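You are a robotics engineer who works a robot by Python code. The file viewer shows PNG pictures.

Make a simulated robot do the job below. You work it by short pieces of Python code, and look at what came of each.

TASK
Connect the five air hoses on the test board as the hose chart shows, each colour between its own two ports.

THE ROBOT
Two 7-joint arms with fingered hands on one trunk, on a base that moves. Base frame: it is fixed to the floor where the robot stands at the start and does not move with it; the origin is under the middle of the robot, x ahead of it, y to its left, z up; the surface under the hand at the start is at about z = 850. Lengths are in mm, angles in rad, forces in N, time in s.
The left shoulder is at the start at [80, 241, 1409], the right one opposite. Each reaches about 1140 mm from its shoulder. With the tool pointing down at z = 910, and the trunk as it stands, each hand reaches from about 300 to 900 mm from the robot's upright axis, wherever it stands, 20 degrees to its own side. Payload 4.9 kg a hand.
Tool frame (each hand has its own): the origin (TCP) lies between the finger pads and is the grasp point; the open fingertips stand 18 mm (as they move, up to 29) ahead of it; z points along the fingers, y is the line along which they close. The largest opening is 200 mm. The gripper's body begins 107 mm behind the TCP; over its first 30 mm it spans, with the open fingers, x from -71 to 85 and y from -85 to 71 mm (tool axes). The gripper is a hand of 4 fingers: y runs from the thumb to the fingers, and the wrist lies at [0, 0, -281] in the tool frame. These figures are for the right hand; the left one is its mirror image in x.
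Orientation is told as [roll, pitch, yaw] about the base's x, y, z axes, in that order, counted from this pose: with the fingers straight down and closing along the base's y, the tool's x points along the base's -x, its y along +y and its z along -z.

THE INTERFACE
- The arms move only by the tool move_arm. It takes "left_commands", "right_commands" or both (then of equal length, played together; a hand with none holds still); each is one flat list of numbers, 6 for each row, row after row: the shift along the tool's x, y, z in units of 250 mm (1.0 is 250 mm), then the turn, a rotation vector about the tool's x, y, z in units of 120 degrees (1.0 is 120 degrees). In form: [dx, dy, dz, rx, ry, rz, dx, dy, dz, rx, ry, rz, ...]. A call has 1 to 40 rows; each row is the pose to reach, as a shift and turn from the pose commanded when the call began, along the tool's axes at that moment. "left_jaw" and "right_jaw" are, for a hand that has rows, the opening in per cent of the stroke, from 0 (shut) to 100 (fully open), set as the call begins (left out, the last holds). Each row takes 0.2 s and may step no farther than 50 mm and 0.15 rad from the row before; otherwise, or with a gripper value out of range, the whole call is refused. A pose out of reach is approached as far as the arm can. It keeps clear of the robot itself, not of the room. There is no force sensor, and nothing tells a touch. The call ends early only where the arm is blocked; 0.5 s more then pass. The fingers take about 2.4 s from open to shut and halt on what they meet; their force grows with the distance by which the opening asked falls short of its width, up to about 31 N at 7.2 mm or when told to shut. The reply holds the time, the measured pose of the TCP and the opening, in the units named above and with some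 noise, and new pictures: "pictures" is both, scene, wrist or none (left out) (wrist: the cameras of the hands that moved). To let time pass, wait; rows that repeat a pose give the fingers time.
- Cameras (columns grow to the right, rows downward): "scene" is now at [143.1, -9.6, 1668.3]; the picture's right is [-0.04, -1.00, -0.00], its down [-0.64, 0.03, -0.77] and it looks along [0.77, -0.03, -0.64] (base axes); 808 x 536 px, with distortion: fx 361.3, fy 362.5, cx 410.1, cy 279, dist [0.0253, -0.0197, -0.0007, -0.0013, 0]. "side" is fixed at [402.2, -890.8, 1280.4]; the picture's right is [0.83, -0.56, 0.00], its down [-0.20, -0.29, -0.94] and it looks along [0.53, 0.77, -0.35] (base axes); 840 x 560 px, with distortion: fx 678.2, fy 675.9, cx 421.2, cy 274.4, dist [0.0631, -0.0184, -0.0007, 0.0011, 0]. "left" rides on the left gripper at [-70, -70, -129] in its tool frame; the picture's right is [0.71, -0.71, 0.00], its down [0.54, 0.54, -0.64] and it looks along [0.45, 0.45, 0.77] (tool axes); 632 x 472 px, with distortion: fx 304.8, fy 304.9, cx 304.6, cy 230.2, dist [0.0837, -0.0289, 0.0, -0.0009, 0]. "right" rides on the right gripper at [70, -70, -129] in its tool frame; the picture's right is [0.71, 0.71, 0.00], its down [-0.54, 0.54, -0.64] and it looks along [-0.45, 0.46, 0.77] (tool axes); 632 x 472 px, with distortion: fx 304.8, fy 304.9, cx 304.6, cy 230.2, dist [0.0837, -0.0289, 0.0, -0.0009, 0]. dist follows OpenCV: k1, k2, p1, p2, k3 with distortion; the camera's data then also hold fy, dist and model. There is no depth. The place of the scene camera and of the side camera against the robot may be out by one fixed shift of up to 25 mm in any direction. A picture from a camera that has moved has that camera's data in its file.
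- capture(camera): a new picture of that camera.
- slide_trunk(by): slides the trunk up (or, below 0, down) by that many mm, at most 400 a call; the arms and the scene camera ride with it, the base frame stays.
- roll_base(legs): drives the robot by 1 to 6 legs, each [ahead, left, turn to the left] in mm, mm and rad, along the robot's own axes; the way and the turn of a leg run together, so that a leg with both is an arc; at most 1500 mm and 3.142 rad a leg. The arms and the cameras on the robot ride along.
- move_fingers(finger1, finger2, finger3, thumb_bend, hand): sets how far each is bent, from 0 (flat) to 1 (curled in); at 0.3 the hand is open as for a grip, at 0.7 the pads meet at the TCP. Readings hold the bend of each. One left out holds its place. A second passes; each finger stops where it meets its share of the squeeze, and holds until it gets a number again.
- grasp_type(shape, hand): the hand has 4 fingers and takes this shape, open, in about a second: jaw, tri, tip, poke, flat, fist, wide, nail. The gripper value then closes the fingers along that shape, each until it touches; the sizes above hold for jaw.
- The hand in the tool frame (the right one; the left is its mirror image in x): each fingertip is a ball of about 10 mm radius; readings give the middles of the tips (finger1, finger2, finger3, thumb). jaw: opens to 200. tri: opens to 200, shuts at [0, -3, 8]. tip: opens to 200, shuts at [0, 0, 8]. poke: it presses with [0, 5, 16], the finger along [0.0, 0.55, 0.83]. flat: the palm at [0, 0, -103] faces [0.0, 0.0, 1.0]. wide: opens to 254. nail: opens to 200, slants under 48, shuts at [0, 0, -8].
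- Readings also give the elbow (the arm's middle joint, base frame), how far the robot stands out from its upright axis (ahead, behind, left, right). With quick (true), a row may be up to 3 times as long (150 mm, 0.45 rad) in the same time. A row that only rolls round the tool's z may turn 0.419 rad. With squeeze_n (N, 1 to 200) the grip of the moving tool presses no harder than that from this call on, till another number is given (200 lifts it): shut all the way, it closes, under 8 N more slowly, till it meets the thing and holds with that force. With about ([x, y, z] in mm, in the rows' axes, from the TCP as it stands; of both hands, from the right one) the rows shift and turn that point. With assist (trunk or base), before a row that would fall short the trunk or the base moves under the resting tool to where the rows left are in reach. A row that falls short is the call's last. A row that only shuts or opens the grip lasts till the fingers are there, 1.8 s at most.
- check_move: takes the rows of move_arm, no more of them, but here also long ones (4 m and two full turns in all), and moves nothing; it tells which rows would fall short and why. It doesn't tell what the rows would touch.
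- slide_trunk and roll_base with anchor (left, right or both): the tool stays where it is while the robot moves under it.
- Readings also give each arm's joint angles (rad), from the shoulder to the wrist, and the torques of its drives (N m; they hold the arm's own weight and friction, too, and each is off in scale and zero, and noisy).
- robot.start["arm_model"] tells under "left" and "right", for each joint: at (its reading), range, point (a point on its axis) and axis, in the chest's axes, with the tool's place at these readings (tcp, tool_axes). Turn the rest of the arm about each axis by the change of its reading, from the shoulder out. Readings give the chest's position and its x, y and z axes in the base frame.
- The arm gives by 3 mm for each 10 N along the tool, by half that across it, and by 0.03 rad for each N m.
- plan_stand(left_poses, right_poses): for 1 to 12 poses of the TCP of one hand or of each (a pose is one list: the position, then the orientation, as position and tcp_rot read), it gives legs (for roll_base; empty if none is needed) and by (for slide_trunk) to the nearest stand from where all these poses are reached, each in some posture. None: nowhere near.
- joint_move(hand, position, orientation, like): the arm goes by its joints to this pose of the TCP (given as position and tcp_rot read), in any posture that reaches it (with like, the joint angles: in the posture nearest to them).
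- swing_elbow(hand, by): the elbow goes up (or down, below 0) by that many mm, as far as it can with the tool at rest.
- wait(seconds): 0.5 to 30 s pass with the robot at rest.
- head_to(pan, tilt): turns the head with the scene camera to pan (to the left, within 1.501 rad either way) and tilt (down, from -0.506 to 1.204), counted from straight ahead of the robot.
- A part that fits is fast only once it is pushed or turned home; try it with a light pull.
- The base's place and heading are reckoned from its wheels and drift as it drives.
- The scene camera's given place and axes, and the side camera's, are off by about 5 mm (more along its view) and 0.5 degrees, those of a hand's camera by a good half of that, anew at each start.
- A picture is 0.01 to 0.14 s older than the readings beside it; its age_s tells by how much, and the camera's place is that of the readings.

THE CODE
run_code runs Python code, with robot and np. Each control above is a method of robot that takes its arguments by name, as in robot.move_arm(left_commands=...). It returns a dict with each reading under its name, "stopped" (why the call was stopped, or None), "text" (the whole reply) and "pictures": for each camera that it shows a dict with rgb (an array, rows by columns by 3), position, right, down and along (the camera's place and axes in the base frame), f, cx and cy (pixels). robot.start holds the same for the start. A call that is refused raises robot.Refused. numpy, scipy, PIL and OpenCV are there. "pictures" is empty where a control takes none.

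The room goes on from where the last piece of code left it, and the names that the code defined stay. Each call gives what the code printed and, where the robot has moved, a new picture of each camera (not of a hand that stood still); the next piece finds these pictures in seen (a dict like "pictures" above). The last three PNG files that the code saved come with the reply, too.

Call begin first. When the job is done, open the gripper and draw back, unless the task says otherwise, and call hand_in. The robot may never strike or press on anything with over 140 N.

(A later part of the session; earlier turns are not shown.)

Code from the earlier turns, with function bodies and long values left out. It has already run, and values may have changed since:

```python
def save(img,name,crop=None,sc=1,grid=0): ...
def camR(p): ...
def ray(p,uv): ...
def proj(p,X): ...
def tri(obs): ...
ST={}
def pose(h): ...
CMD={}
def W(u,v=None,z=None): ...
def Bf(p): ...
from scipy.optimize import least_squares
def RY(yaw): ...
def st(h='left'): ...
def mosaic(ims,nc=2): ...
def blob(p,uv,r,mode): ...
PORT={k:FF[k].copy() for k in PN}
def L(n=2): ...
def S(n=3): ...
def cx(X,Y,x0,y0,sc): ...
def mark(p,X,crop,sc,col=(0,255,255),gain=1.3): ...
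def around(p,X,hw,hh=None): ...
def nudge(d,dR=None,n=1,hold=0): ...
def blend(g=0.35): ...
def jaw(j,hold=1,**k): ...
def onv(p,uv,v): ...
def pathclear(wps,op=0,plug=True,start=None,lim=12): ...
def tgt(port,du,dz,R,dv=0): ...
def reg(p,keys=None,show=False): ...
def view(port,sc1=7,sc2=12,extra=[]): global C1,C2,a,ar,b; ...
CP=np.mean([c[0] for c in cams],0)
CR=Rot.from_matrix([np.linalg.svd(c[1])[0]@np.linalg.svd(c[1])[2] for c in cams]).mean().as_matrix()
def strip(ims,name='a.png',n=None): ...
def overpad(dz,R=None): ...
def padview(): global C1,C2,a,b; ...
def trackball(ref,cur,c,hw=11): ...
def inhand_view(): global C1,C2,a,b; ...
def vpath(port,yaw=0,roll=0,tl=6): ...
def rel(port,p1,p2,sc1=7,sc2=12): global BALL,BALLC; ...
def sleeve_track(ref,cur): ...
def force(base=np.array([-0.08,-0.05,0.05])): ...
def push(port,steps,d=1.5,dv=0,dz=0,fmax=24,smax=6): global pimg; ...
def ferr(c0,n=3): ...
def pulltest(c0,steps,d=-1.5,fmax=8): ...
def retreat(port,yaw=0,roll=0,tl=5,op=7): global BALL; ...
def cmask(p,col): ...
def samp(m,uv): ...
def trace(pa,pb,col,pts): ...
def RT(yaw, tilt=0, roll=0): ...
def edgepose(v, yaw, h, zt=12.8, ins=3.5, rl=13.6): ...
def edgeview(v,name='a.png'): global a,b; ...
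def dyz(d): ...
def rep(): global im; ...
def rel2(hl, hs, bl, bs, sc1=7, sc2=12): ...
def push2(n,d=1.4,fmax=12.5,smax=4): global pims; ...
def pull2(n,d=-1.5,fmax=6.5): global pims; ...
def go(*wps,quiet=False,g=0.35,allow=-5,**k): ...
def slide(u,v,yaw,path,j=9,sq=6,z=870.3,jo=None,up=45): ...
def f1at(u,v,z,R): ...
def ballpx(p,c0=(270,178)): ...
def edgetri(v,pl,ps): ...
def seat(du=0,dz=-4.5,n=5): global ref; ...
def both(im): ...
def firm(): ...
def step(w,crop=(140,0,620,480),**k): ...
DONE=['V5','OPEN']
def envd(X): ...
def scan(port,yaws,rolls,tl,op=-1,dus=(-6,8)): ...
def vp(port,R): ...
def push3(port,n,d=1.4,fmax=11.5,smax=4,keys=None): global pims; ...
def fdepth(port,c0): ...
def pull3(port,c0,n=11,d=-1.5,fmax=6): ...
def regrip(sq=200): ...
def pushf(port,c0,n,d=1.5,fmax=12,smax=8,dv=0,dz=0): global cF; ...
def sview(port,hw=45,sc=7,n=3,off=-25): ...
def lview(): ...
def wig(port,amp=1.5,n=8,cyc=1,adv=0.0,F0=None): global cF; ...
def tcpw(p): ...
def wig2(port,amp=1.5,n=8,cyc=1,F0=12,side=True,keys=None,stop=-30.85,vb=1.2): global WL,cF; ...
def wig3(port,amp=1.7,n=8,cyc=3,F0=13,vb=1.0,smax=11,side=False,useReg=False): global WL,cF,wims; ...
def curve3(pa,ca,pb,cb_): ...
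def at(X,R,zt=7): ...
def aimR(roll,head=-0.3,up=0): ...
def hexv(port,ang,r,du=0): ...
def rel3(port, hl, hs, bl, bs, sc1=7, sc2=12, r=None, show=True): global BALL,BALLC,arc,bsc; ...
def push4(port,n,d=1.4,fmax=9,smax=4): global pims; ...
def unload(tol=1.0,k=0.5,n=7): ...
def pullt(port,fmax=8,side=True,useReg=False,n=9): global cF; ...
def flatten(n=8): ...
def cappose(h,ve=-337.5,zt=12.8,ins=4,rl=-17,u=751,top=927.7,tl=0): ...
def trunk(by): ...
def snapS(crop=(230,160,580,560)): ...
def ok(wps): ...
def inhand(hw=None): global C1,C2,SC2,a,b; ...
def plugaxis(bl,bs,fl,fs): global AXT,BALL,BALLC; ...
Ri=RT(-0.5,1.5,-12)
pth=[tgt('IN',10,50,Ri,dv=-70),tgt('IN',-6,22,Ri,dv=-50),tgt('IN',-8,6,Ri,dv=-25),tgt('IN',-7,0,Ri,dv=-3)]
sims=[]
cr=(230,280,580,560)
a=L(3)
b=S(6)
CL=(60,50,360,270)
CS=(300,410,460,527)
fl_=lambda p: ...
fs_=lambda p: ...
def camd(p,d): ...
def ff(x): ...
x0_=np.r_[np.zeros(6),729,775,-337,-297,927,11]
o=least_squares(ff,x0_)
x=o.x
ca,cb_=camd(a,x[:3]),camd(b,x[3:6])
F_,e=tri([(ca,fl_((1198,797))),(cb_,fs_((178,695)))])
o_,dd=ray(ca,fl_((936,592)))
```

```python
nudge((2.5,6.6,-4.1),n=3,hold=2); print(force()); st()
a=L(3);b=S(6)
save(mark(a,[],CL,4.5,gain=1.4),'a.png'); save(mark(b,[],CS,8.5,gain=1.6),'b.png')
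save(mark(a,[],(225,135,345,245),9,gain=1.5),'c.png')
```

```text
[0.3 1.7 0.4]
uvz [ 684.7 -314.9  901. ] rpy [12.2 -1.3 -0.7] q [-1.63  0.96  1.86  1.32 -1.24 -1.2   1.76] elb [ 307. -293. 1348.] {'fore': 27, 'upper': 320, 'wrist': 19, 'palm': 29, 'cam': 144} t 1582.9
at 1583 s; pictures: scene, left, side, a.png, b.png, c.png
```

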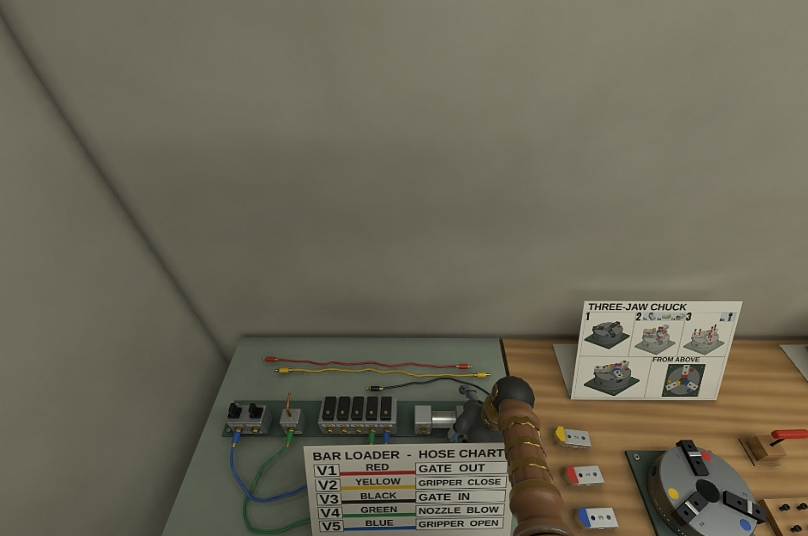

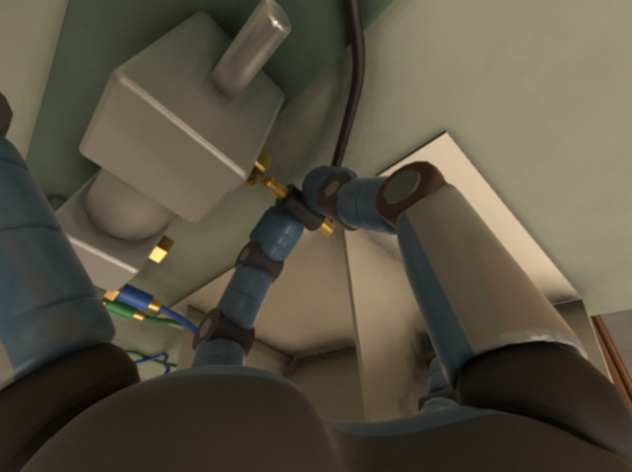

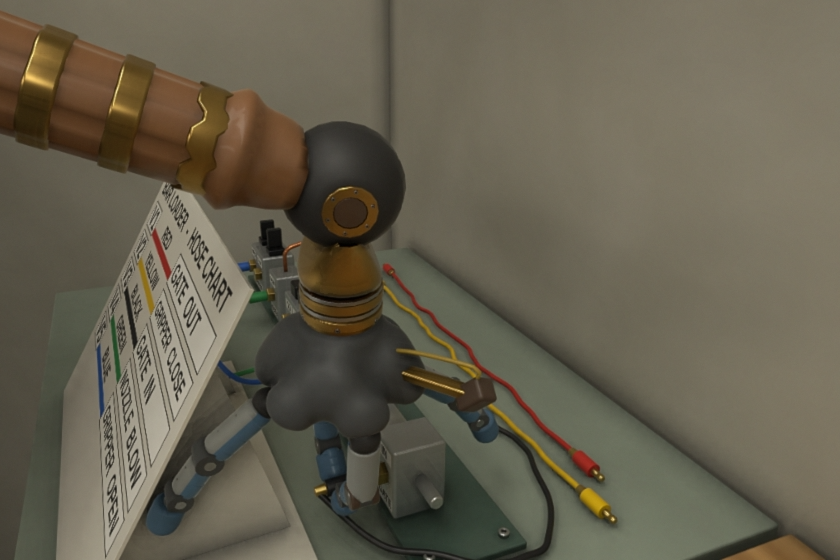

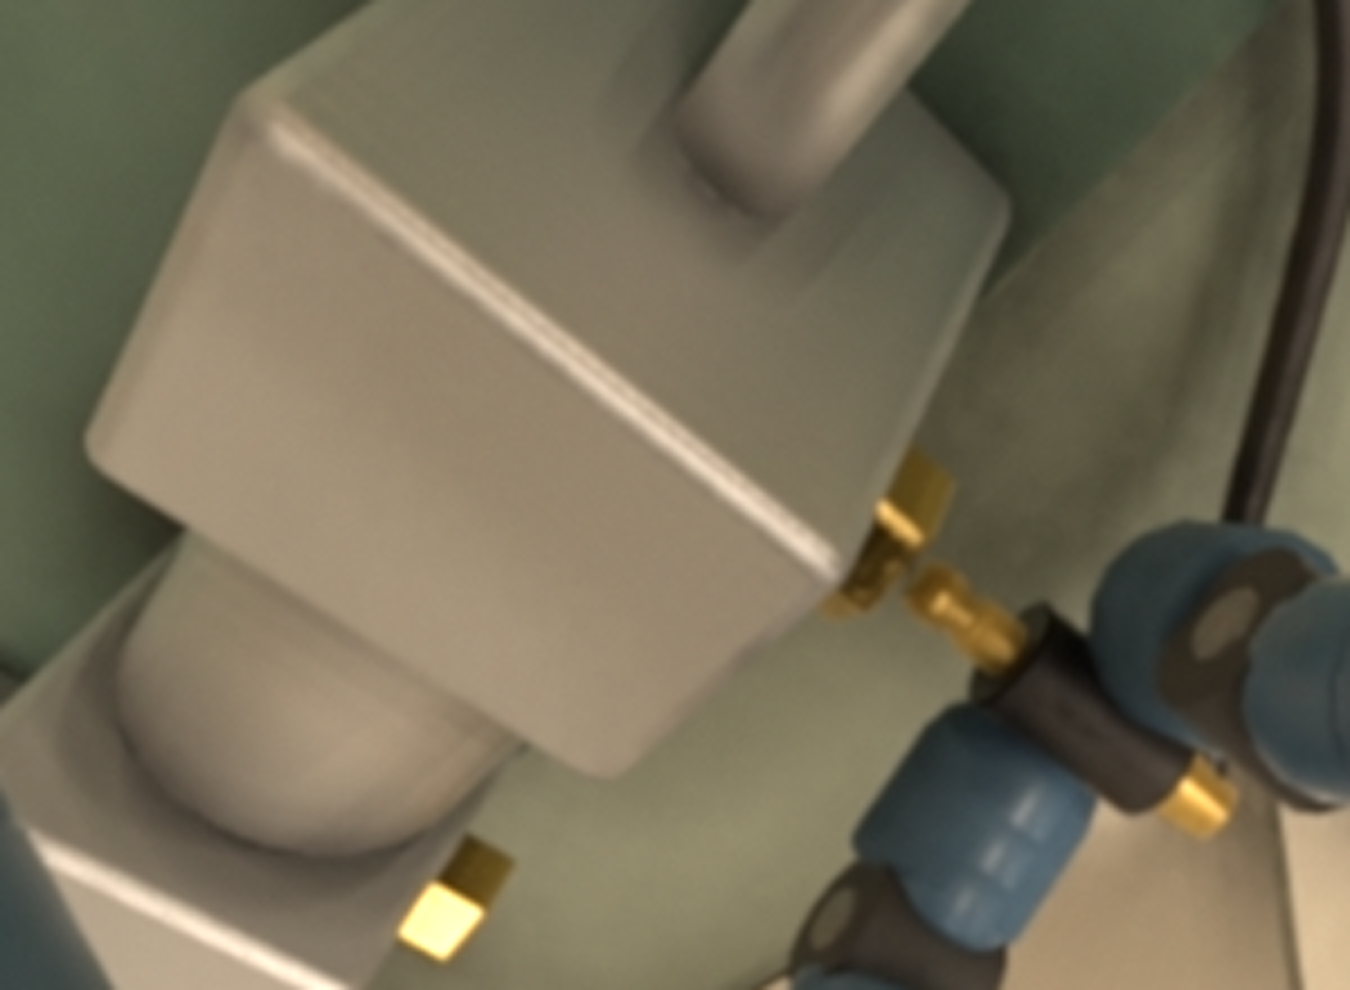

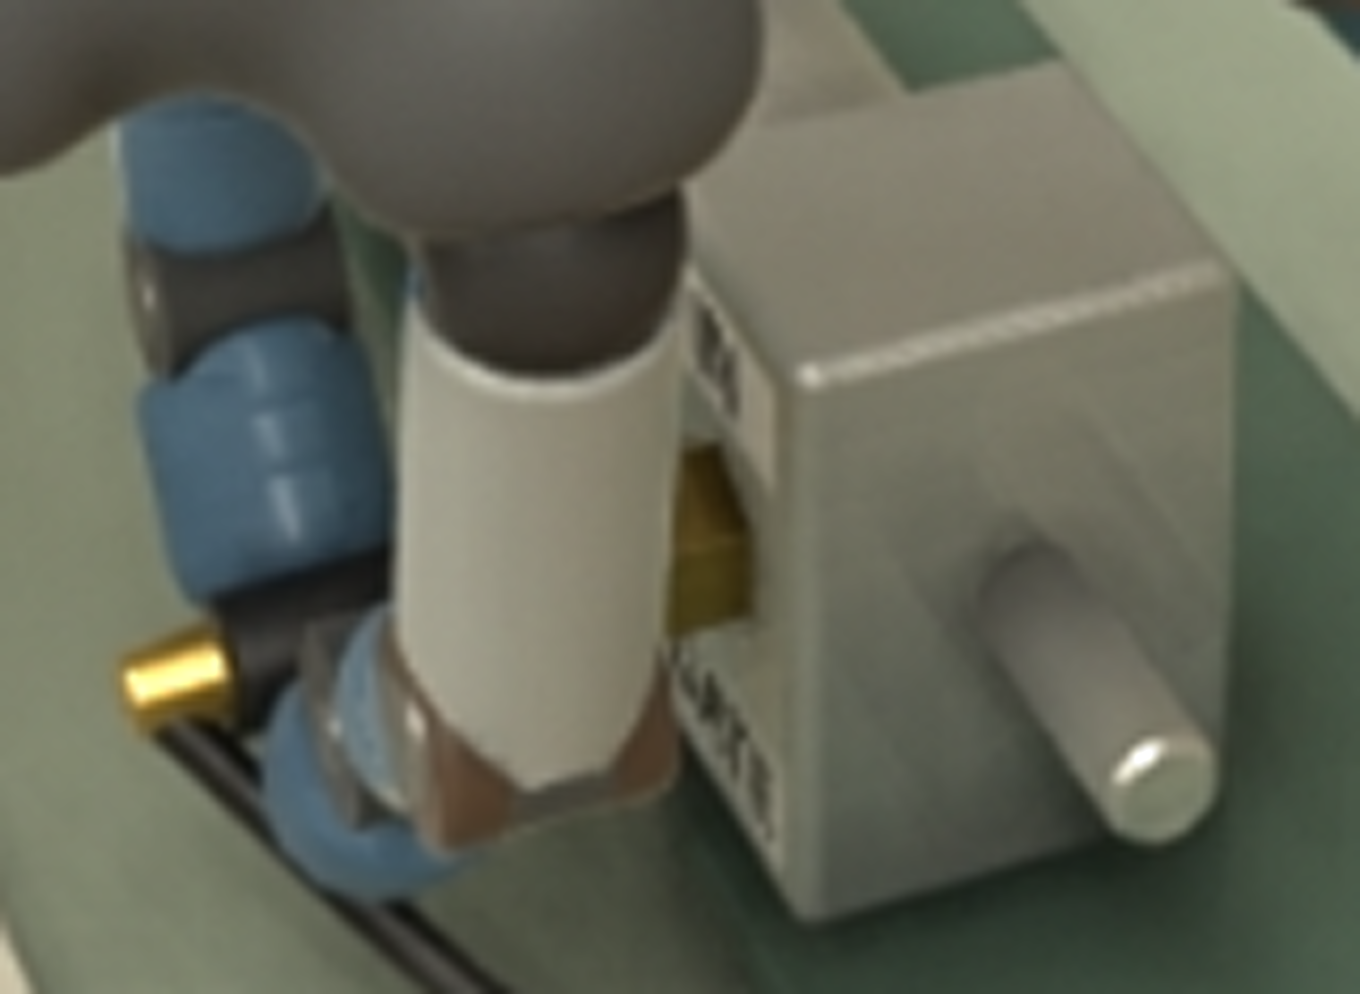

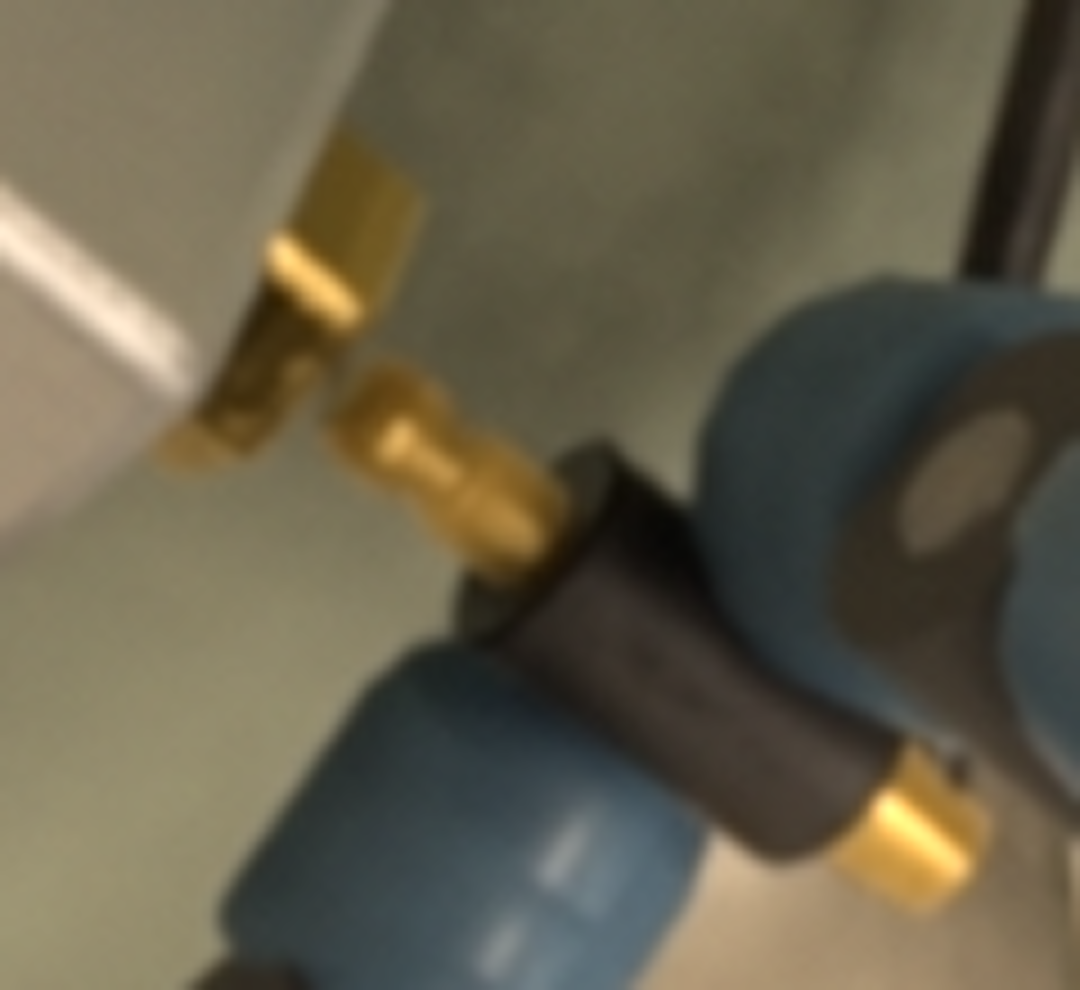

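```python
def ff(x):
    ca,cb_=camd(a,x[:3]),camd(b,x[3:6]); u0_,u1_,v0_,v1_,z1_,hl=x[6:12]; r=[]
    for k,p in {210:(955,487),150:(922,547),90:(866,612)}.items(): r+=list((proj(ca,hexv('IN',k,x[12]))-fl_(p))/0.4)
    for k,p in {210:(752,618),150:(752,535),90:(720,443)}.items(): r+=list((proj(cb_,hexv('IN',k,x[12],hl))-fs_(p))/0.4)
    for X,p in (((u0_,v0_),(835,570)),((u1_,v0_),(258,108)),((u1_,v1_),(92,447)),((u0_,v1_),(610,773))): r+=list((proj(ca,W(*X,z1_))-fl_(p))/1.0)
    for X,p in (((u0_,v0_),(810,375)),((u1_,v0_),(1222,266)),((u1_,v1_),(1058,66))): r+=list((proj(cb_,W(*X,z1_))-fs_(p))/0.6)
    return np.r_[r,x[:6]/2.5,(x[6:13]-x0_[6:13])/2,((v0_+v1_)/2-Bf(PORT['IN'])[1])/0.3]
x0_=np.r_[np.zeros(6),729,775,-337,-297,927,11,10.4]; o=least_squares(ff,x0_); x=o.x; print(Bf(x[:3]).round(1),Bf(x[3:6]).round(1),x[6:].round(1),o.fun[:26].round(1))
ca,cb_=camd(a,x[:3]),camd(b,x[3:6]); F_,e=tri([(ca,fl_((1198,798))),(cb_,fs_((180,682)))]); print('ferrule',Bf(F_-PORT['IN']).round(1),e,'tool',(CP+CR@((F_-ca['position'])@camR(ca))).round(1))
o_,dd=ray(ca,fl_((936,594)))
for t in np.arange(156,165,2.): X=o_+dd*t; print(t,Bf(X-PORT['IN']).round(1),(CP+CR@((X-ca['position'])@camR(ca))).round(1),np.linalg.norm(X-F_).round(1))
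pts=[hexv('IN',a_,x[12]) for a_ in range(30,390,60)]+[PORT['IN']+W(d,0,0) for d in range(-50,1,5)]
save(mark(ca,pts,(225,135,345,245),9,gain=1.5),'c.png')
```

```text
[-0.7 -1.8  1. ] [-0.8  1.   0.3] [ 727.4  774.9 -337.  -296.2  926.7    9.7   10.1] [-2.4  0.1  3.2 -2.3  0.1  1.4  0.2 -1.4 -0.4 -0.7 -0.2  0.4 -0.5 -0.1 -1.3  0.4  1.4  1.2 -1.4  0.2 -1.4  1.4  0.8  0.5  1.2  0.6]
ferrule [-49.2  -0.6  -0.3] [0.2, 0.2] tool [17.1 -0.4  4.8]
156.0 [-5.8 -1.8  2.3] [-26.5  -0.7   3.1] 43.6
158.0 [-6.3 -0.5  0.8] [-25.9   0.2   4.8] 43.0
160.0 [-6.8  0.7 -0.7] [-25.4   1.1   6.5] 42.5
162.0 [-7.3  1.9 -2.2] [-24.8   2.    8.2] 42.1
164.0 [-7.8  3.2 -3.7] [-24.2   2.9   9.9] 41.7
at 1583 s; pictures: c.png
```

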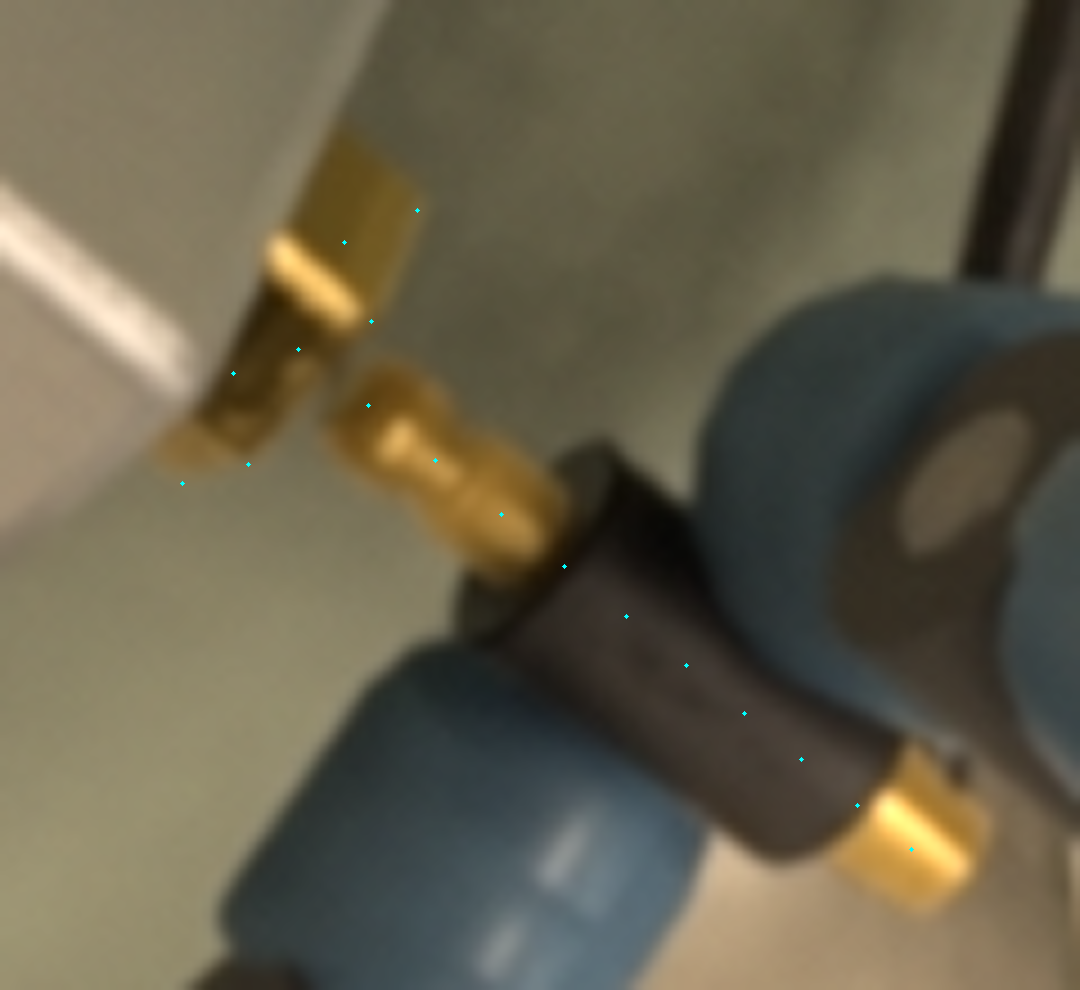

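```python
BALL=np.array([-25.5,0.9,6.1]); REF=L(2); PUSH=[-6.7]; FB=force()*[0,1,1]; print(FB)
push4('IN',14,fmax=7.5); st()
```

```text
[0.  1.7 0.4]
cmd -5.3 ball [-4.5  2.9 -1.5] slip [-0.    0.02] F [-0.2  1.6  0.3]
cmd -3.9 ball [-2.4  2.6 -0.2] slip [-0.02  0.03] F [-0.1  1.4  0.3]
cmd -2.5 ball [-1.3  2.6 -0.2] slip [-0.02  0.05] F [-0.1  1.8  0.4]
cmd -1.1 ball [-1.   2.9 -0.7] slip [0.15 0.12] F [1.1 1.4 0.3]
cmd 0.3 ball [ 0.4  2.7 -1.7] slip [0.43 0.23] F [1.3 2.6 0.6]
cmd 1.7 ball [ 2.1  2.  -1.1] slip [0.52 0.31] F [2.4 2.2 0.5]
cmd 3.1 ball [ 2.2  2.1 -1.3] slip [0.79 0.49] F [4.2 3.  0.8]
cmd 4.5 ball [ 3.3  1.4 -0.3] slip [1.3  0.79] F [5.5 2.5 0.7]
cmd 5.9 ball [ 3.9  1.2 -0.2] slip [1.6 1. ] F [7.2 3.2 0.9]
cmd 7.3 ball [6.9 2.  0.1] slip [1.68 1.2 ] F [7.  2.6 0.8]
cmd 8.7 ball [7.2 1.8 0.4] slip [1.98 1.18] F [8.4 2.9 0.9]
force
uvz [ 697.7 -316.4  901.2] rpy [12.3 -1.4 -0.9] q [-1.6   0.96  1.83  1.28 -1.24 -1.2   1.76] elb [ 318. -295. 1347.] {'fore': 31, 'upper': 310, 'wrist': 31, 'palm': 39, 'cam': 155} t 1588.9
at 1589 s; pictures: scene, left, side, b.png
```

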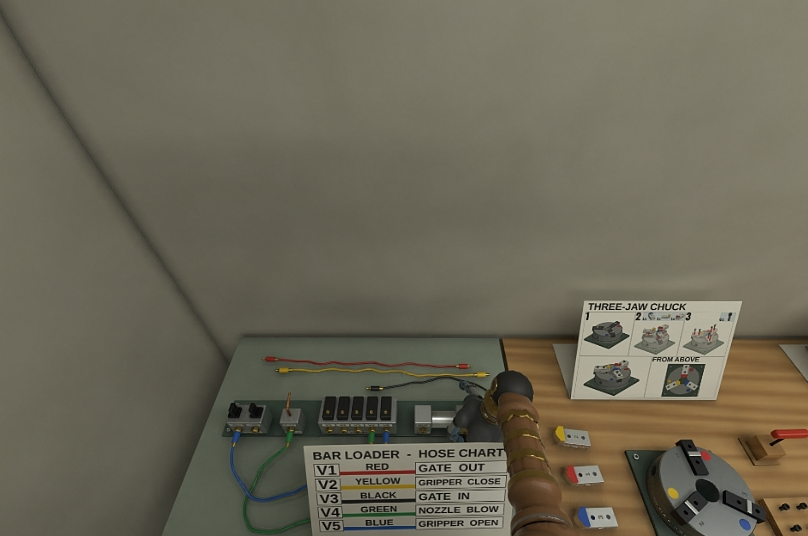

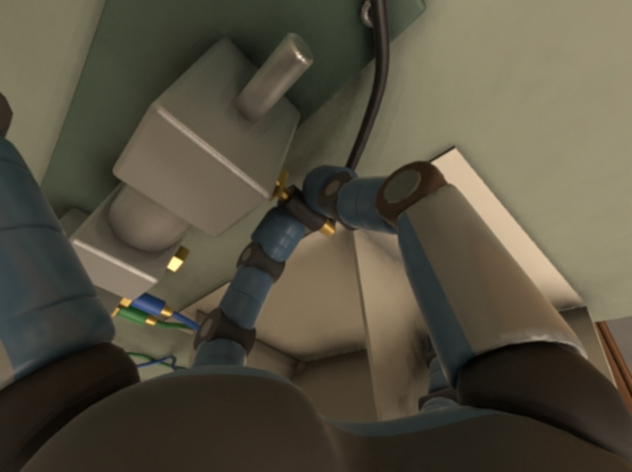

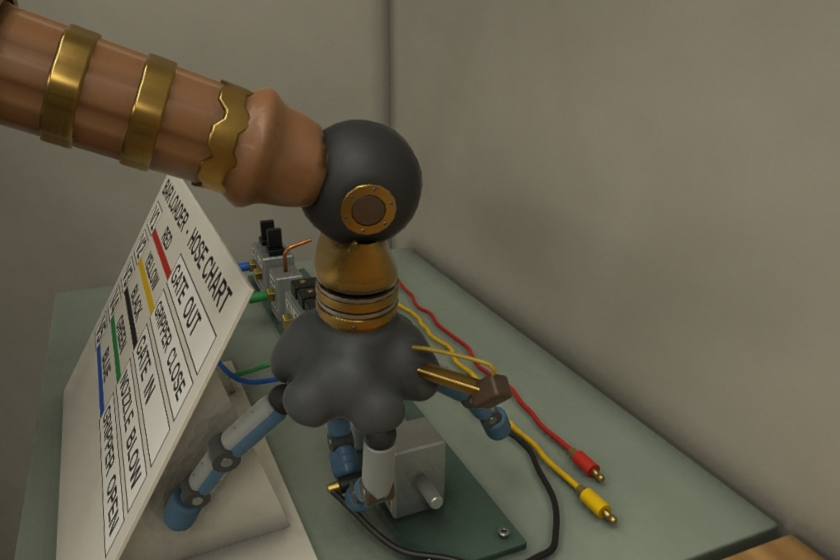

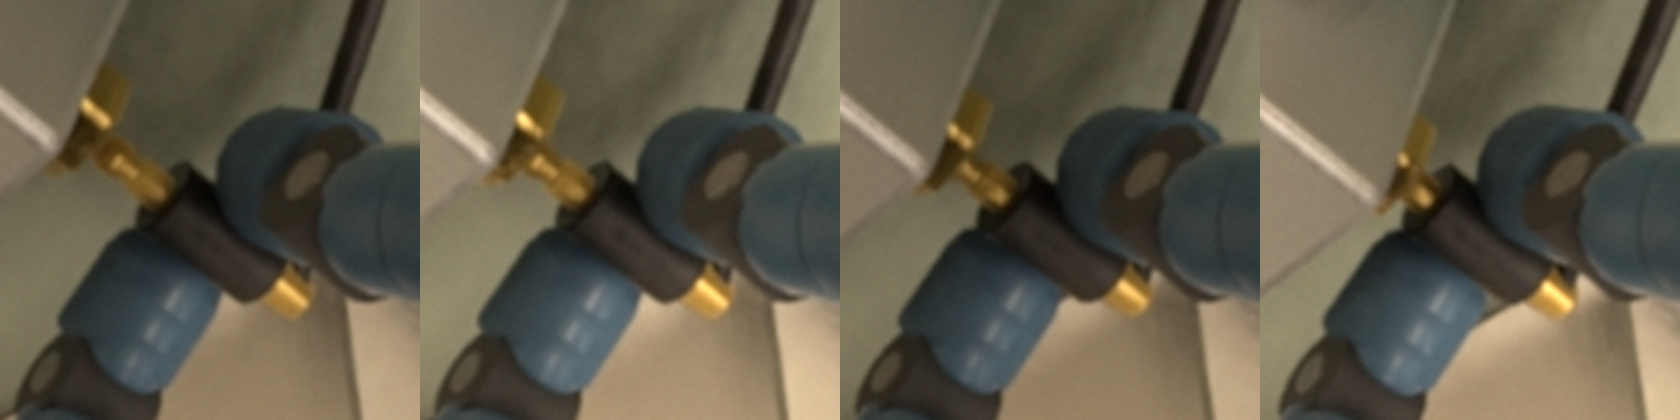

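```python
unload(); regrip(); flatten(); REF=L(2); PUSH=[0]
def fdepth(port,c0,r=None):
    bb=S(3); dist=(PORT[port]-bb['position'])@bb['along']; c=blob(bb,c0,r or int(round(5*860/dist)),'brass'); X=Bf(onv(bb,c,Bf(PORT[port])[1]))-Bf(PORT[port]); return c.round(2),X.round(1)
cF,X=fdepth('IN',(332,488)); cF,X=fdepth('IN',cF); print(cF,X)
nudge((3.5,0,0),n=2,hold=1); PUSH[0]+=3.5; print(force())
wig3('IN',cyc=5,vb=FB[1]+1.0,side=True)
```

```text
unloaded [-0.5  2.   0.4] [np.float64(4.749999999999999)]
[0.11, 0.69, 0.11, 0.68] [[-138.3, 0.1, -7.0], [-0.2, 14.2, 7.4], [137.7, 0.4, -6.6], [-0.1, -13.8, 7.1]] [-0.5  1.4  0.3]
[0.01, 0.69, 0.0, 0.68] [[-140.0, -0.3, -8.9], [-0.2, 14.2, 7.4], [139.4, 0.6, -9.4], [-0.1, -13.8, 7.1]] [-0.2  0.9  0.2]
[0.01, 0.69, 0.0, 0.68] [[-140.0, -0.3, -8.9], [-0.2, 14.2, 7.4], [139.4, 0.6, -9.4], [-0.1, -13.8, 7.1]]
[332.92 485.99] [-37.2   0.   -1.3]
[5.7 1.1 0.4]
cyc 0 cmd 9.0 F [11.3  1.7  0.7] hand [-16.9  -1.2   4.5] slip [2.5 1.3] plug -18.3 zplay 0.60 f2x 3.2 (array([-35.5,   0. ,  -2.7]), np.float64(2.2))
cyc 1 cmd 9.5 F [12.8  2.6  0.9] hand [-15.7  -1.2   4.7] slip [3.5 1.7] plug -17.7 zplay 0.40 f2x 2.9 (array([-34.8,   0. ,  -3. ]), np.float64(1.1))
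cyc 2 cmd 9.9 F [12.8  2.4  0.9] hand [-15.8  -1.1   4.3] slip [3.7 1.8] plug -17.9 zplay -0.90 f2x 2.9 (array([-34.5,   0. ,  -2.8]), np.float64(1.0))
cyc 3 cmd 10.3 F [12.9  2.7  0.9] hand [-16.1  -0.8   4.2] slip [4.1 2.1] plug -18.5 zplay 0.10 f2x 2.9 (array([-34.3,   0. ,  -2.8]), np.float64(0.8))
cyc 4 cmd 10.4 F [13.   2.7  0.9] hand [-15.   -1.6   4.2] slip [4.4 2.2] plug -17.5 zplay 0.80 f2x 2.9 (array([-34.1,   0. ,  -2.8]), np.float64(0.8))
at 1619 s; pictures: scene, left, side, b.png
```

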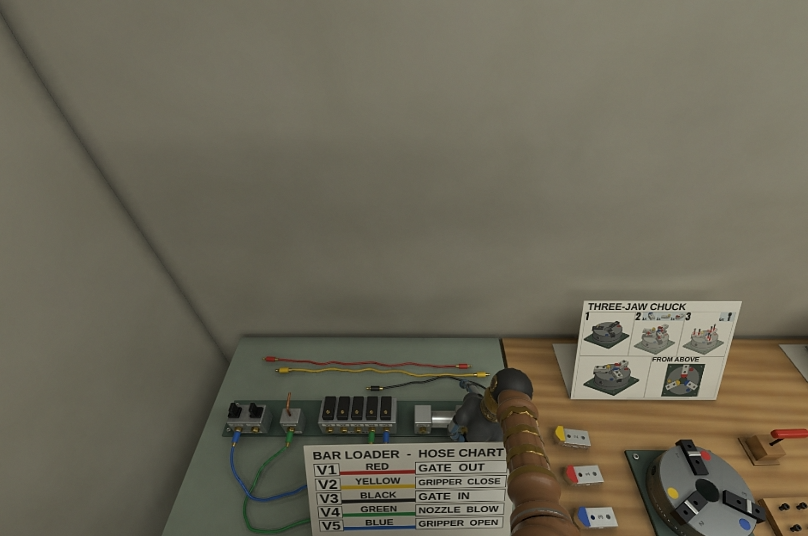

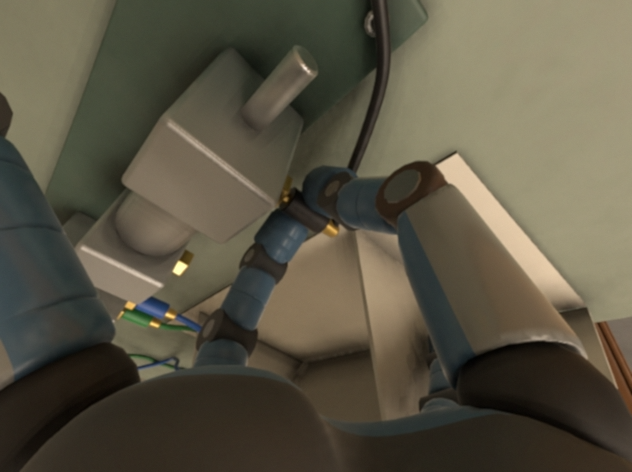

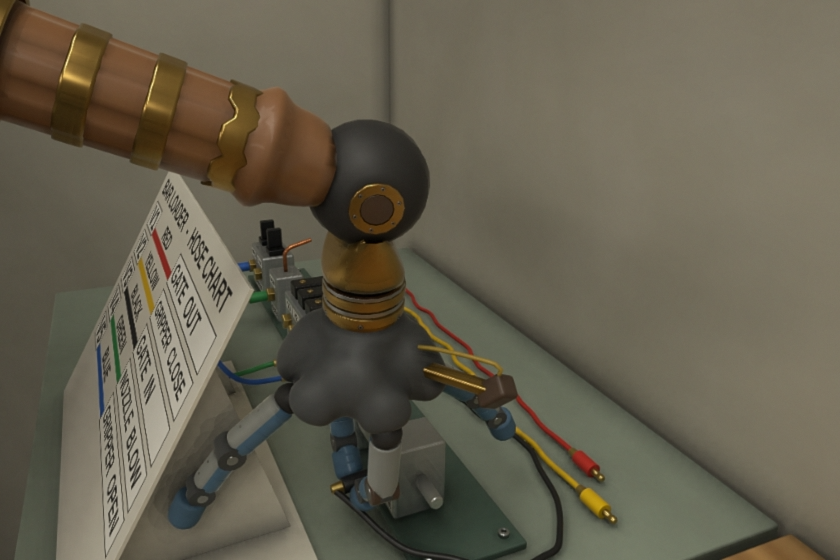

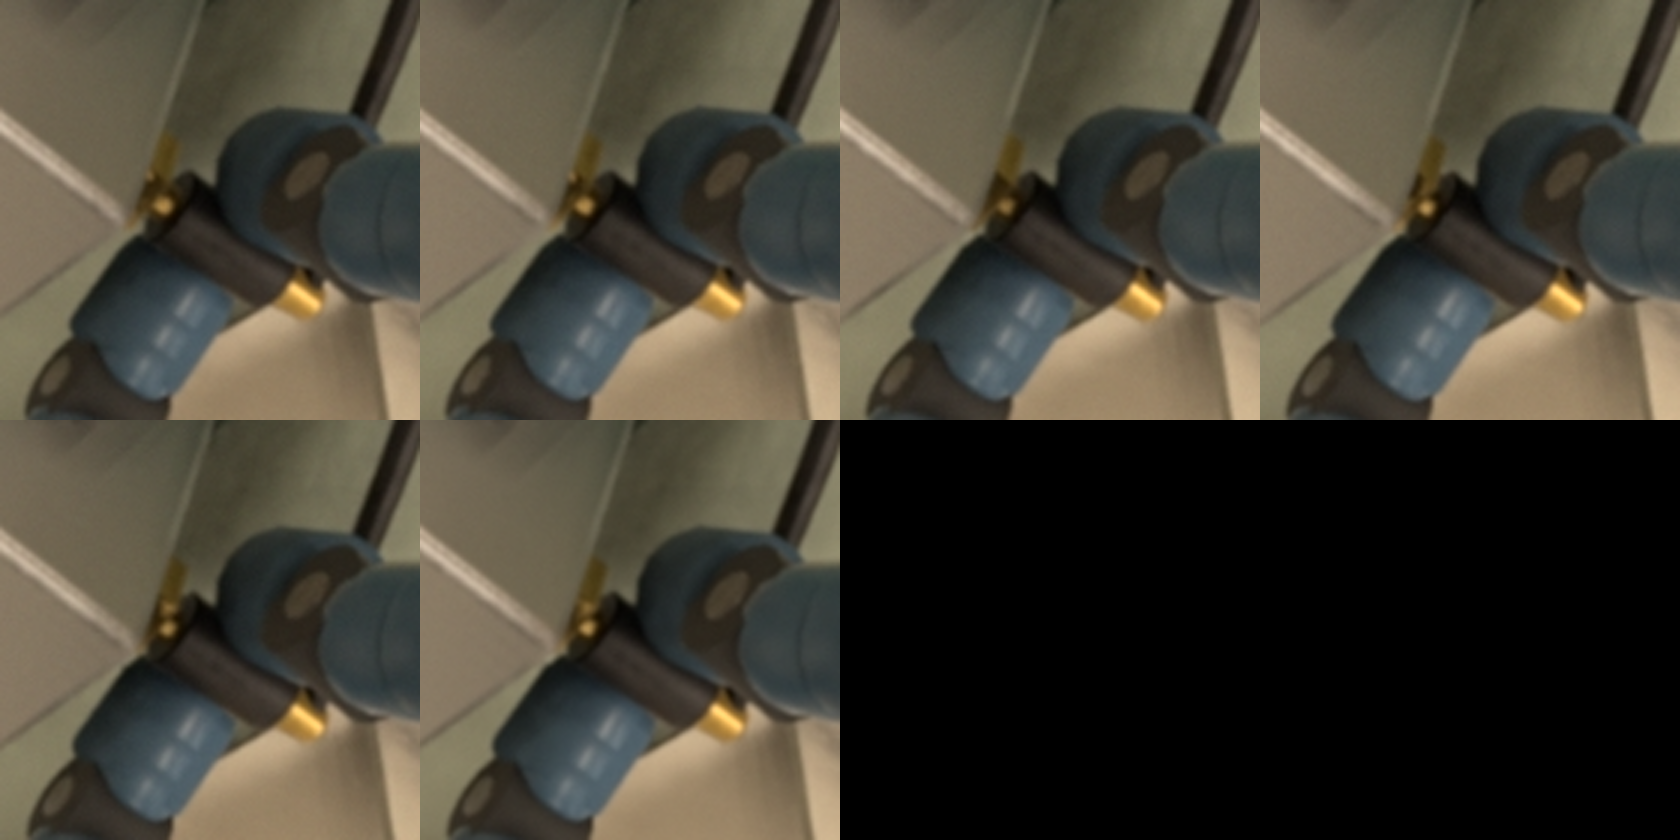

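```python
def wig3(port,amp=1.7,n=8,cyc=3,F0=13,vb=None,smax=11,side=False,useReg=False,zb=None):
    global cF,WL,wims
    wims=[]; prev=np.zeros(2); off=np.zeros(2); last=None
    for c in range(cyc):
        fs=[];hs=[];sls=[];Xs=[]
        for i in range(n):
            p=amp*np.array([np.cos(2*np.pi*i/n),np.sin(2*np.pi*i/n)])+off
            du=float(np.clip((F0-force()[0])*0.35,-0.7,1.2))
            nudge((du,*(p-prev)),hold=1); prev=p; PUSH[0]+=du; f=force(); fs.append(f)
            WL=L(1); sl=sleeve_track(REF,WL); sls.append(sl)
            hs.append((tcpw(reg(WL))[0] if useReg else Bf(pose('left')[0]))-Bf(PORT[port]))
            if side: cF,X=fdepth(port,cF); Xs.append(X)
            if np.linalg.norm(sl)>smax or np.linalg.norm(f)>21:
                print('halt',f,sl); nudge((-3,*(off-prev)),hold=1); PUSH[0]-=3; wims.append(L(1)); strip(wims,'b.png',4); return
        h=np.mean(hs,0); sl=np.mean(sls,0); f=np.mean(fs,0); wims.append(WL)
        print('cyc',c,'cmd %.1f'%PUSH[0],'off',off.round(1),'F',f.round(1),'hand',h.round(1),'slip',sl.round(1),'plug %.1f'%(h[0]-0.53*(sl@[.75,.66])),'f2x',ST['left_fingertips'][1][0],('ferrule',np.mean(Xs,0).round(1),'play %.1f'%np.ptp(np.array(Xs)[:,2])) if side else '')
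        if vb is not None: off=off+[float(np.clip((vb-f[1])*0.4,-0.6,0.6)),0]
        if zb is not None and side: off=off+[0,float(np.clip((zb-np.mean(Xs,0)[2])*0.8,-0.8,0.8))]
    nudge((0,*(off-prev)),hold=1); wims.append(L(2)); strip(wims,'b.png',4)
nudge((0,1.2,1.8),hold=1); print(force(),fdepth('IN',cF))
wig3('IN',cyc=4,side=True,zb=-1.2)
```

```text
[11.8  4.9  1.3] (array([336.31, 485.94]), array([-34.1,   0. ,  -2.3]))
cyc 0 cmd 11.1 off [0. 0.] F [12.8  3.9  1.2] hand [-14.9  -0.4   5.1] slip [5.1 1.7] plug -17.5 f2x 3.6 ('ferrule', array([-33.7,   0. ,  -1.6]), 'play 1.1')
cyc 1 cmd 13.5 off [0.  0.3] F [12.2  4.3  1.2] hand [-12.4  -0.7   5. ] slip [6.6 2.5] plug -15.9 f2x 3.6 ('ferrule', array([-31.7,   0. ,  -1.3]), 'play 2.1')
cyc 2 cmd 14.6 off [0.  0.4] F [12.5  3.8  1.2] hand [-10.4  -0.3   6.7] slip [8.  3.7] plug -14.8 f2x 3.6 ('ferrule', array([-30.3,   0. ,  -0.8]), 'play 0.7')
cyc 3 cmd 14.0 off [0.  0.1] F [13.3  3.2  1. ] hand [-10.1  -0.4   5.8] slip [8.3 4.1] plug -14.9 f2x 3.6 ('ferrule', array([-30.2,   0. ,  -0.7]), 'play 0.6')
at 1636 s; pictures: scene, left, side, b.png
```

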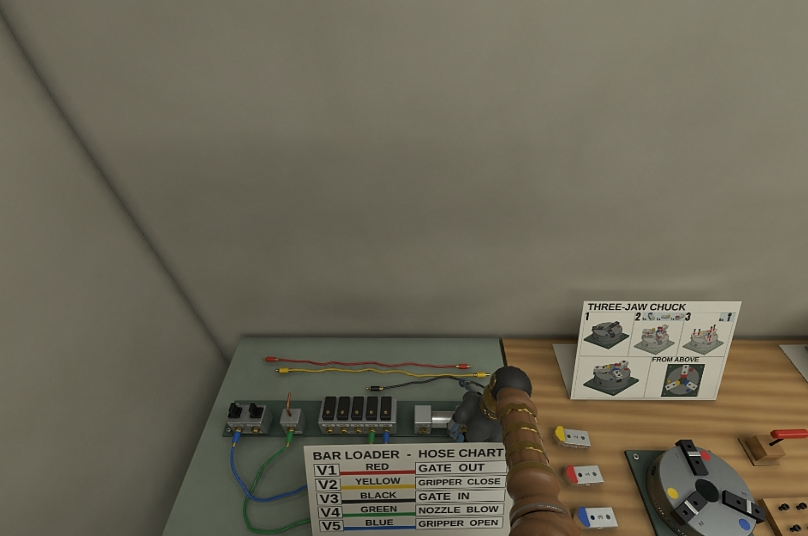

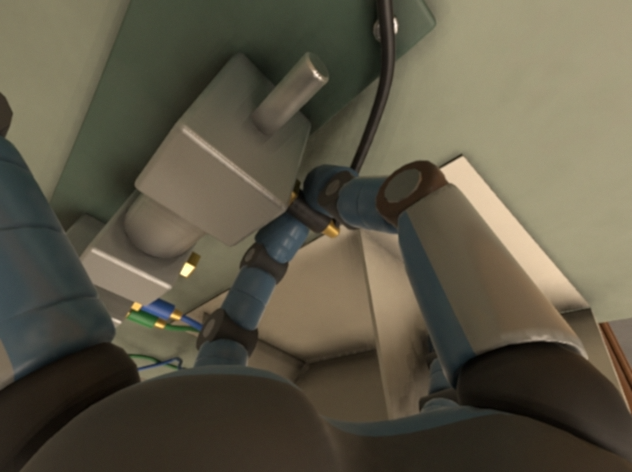

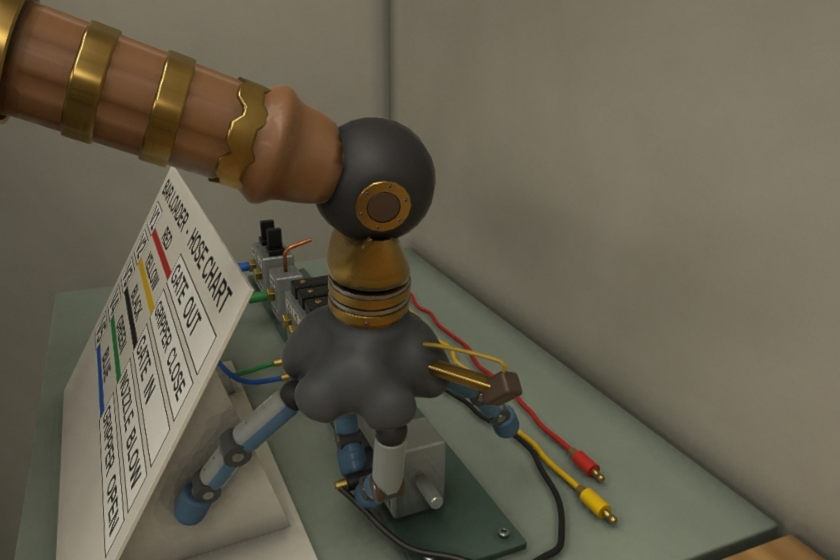

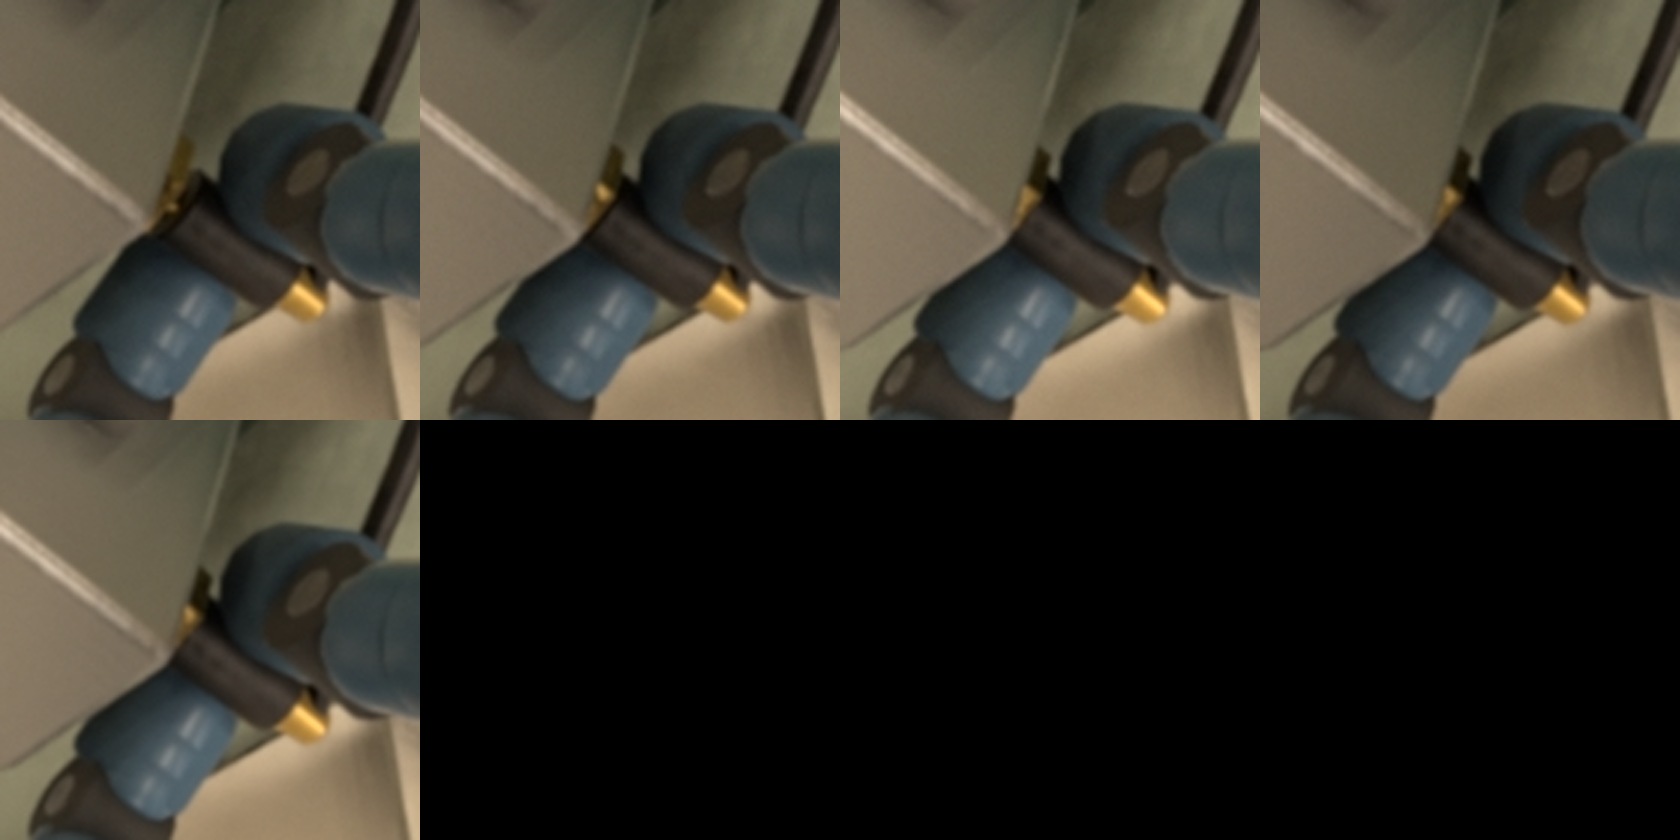

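```python
nudge((-3,-1.2,-0.5),hold=1); PUSH[0]-=3
unload(); pullt('IN',7.5,side=True); unload()
jaw(10,4); blend(0.7); c=Bf(CMD['left'][0]); Rc=CMD['left'][1]; zt=Bf(Rc[:,2])
pth=[(c-zt*14+[-1,0,0],Rc),(c-zt*32+[-2,-3,0],Rc),(c-zt*55+[8,-10,0],Rc),(c-zt*85+[35,-15,0],Rc),(np.array([790,-350,1010]),RY(0))]
print(pathclear(pth,op=6,plug=False,lim=12)); ok(pth); go(*pth[:2],step=6)
l=L(3); P=PORT['IN']
go(*pth[2:],step=10); DONE.append('IN'); s=S(6)
save(np.hstack([mark(l,[],around(l,P+W(-12,0,0),48),7,gain=1.3),mark(s,[],around(s,P+W(-12,0,0),42),8,gain=1.8)]),'a.png'); print(fdepth('IN',cF))
```

```text
unloaded [-0.3  2.4  0.5] [np.float64(6.685)]
cmd 5.3 F [-3.3  1.8  0.3] [-30.5   0.   -0.8] hand [-13.2  -1.    5.7] slip [6.42 3.5 ]
cmd 3.9 F [-5.6  2.5  0.3] [-30.6   0.    0. ] hand [-13.6  -0.7   6. ] slip [6.   3.43]
cmd 2.5 F [-7.9  2.1  0.1] [-30.7  -0.   -0.1] hand [-15.3  -0.4   5.9] slip [5.49 3.33]
unloaded [-0.7  1.6  0.3] [np.float64(7.9350000000000005)]
w 20.1 [0.0, 0.66, 0.0, 0.66] [[-146.3, -0.5, -13.0], [0.0, 20.9, 9.0], [146.0, -0.4, -13.3], [-0.7, -19.9, 8.1]]
[ 702.6 -319.6  914.3] {'f3-ribR': 4.4}
[ 701.1 -326.4  931.9] {'f3-ribR': 8.1}
[ 710.3 -338.3  954.4] {}
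[ 736.4 -349.6  983.7] {}
[ 790 -350 1010] {}
4.400416107446347
[[703.0, -320.0, 914.0], [701.0, -326.0, 932.0], [710.0, -338.0, 954.0], [736.0, -350.0, 984.0], [790, -350, 1010]] every row is in reach
uvz [ 700.6 -326.2  931.3] rpy [12.3 -1.6 -0.8] q [-1.61  0.99  1.81  1.33 -1.26 -1.24  1.74] elb [ 314. -302. 1362.] {'fore': 59, 'upper': 322, 'wrist': 36, 'palm': 28, 'cam': 145} t 1646.1
uvz [ 790.3 -351.3 1009.3] rpy [-0.2  0.2 -0.3] q [-1.41  1.14  1.77  1.35 -1.16 -1.3   1.52] elb [ 390. -322. 1417.] {'fore': 168, 'upper': 308, 'wrist': 140, 'palm': 102, 'cam': 220} t 1650.0
(array([340.45, 483.41]), array([-30.3,   0. ,  -0.9]))
at 1650 s; pictures: scene, left, side, a.png
```

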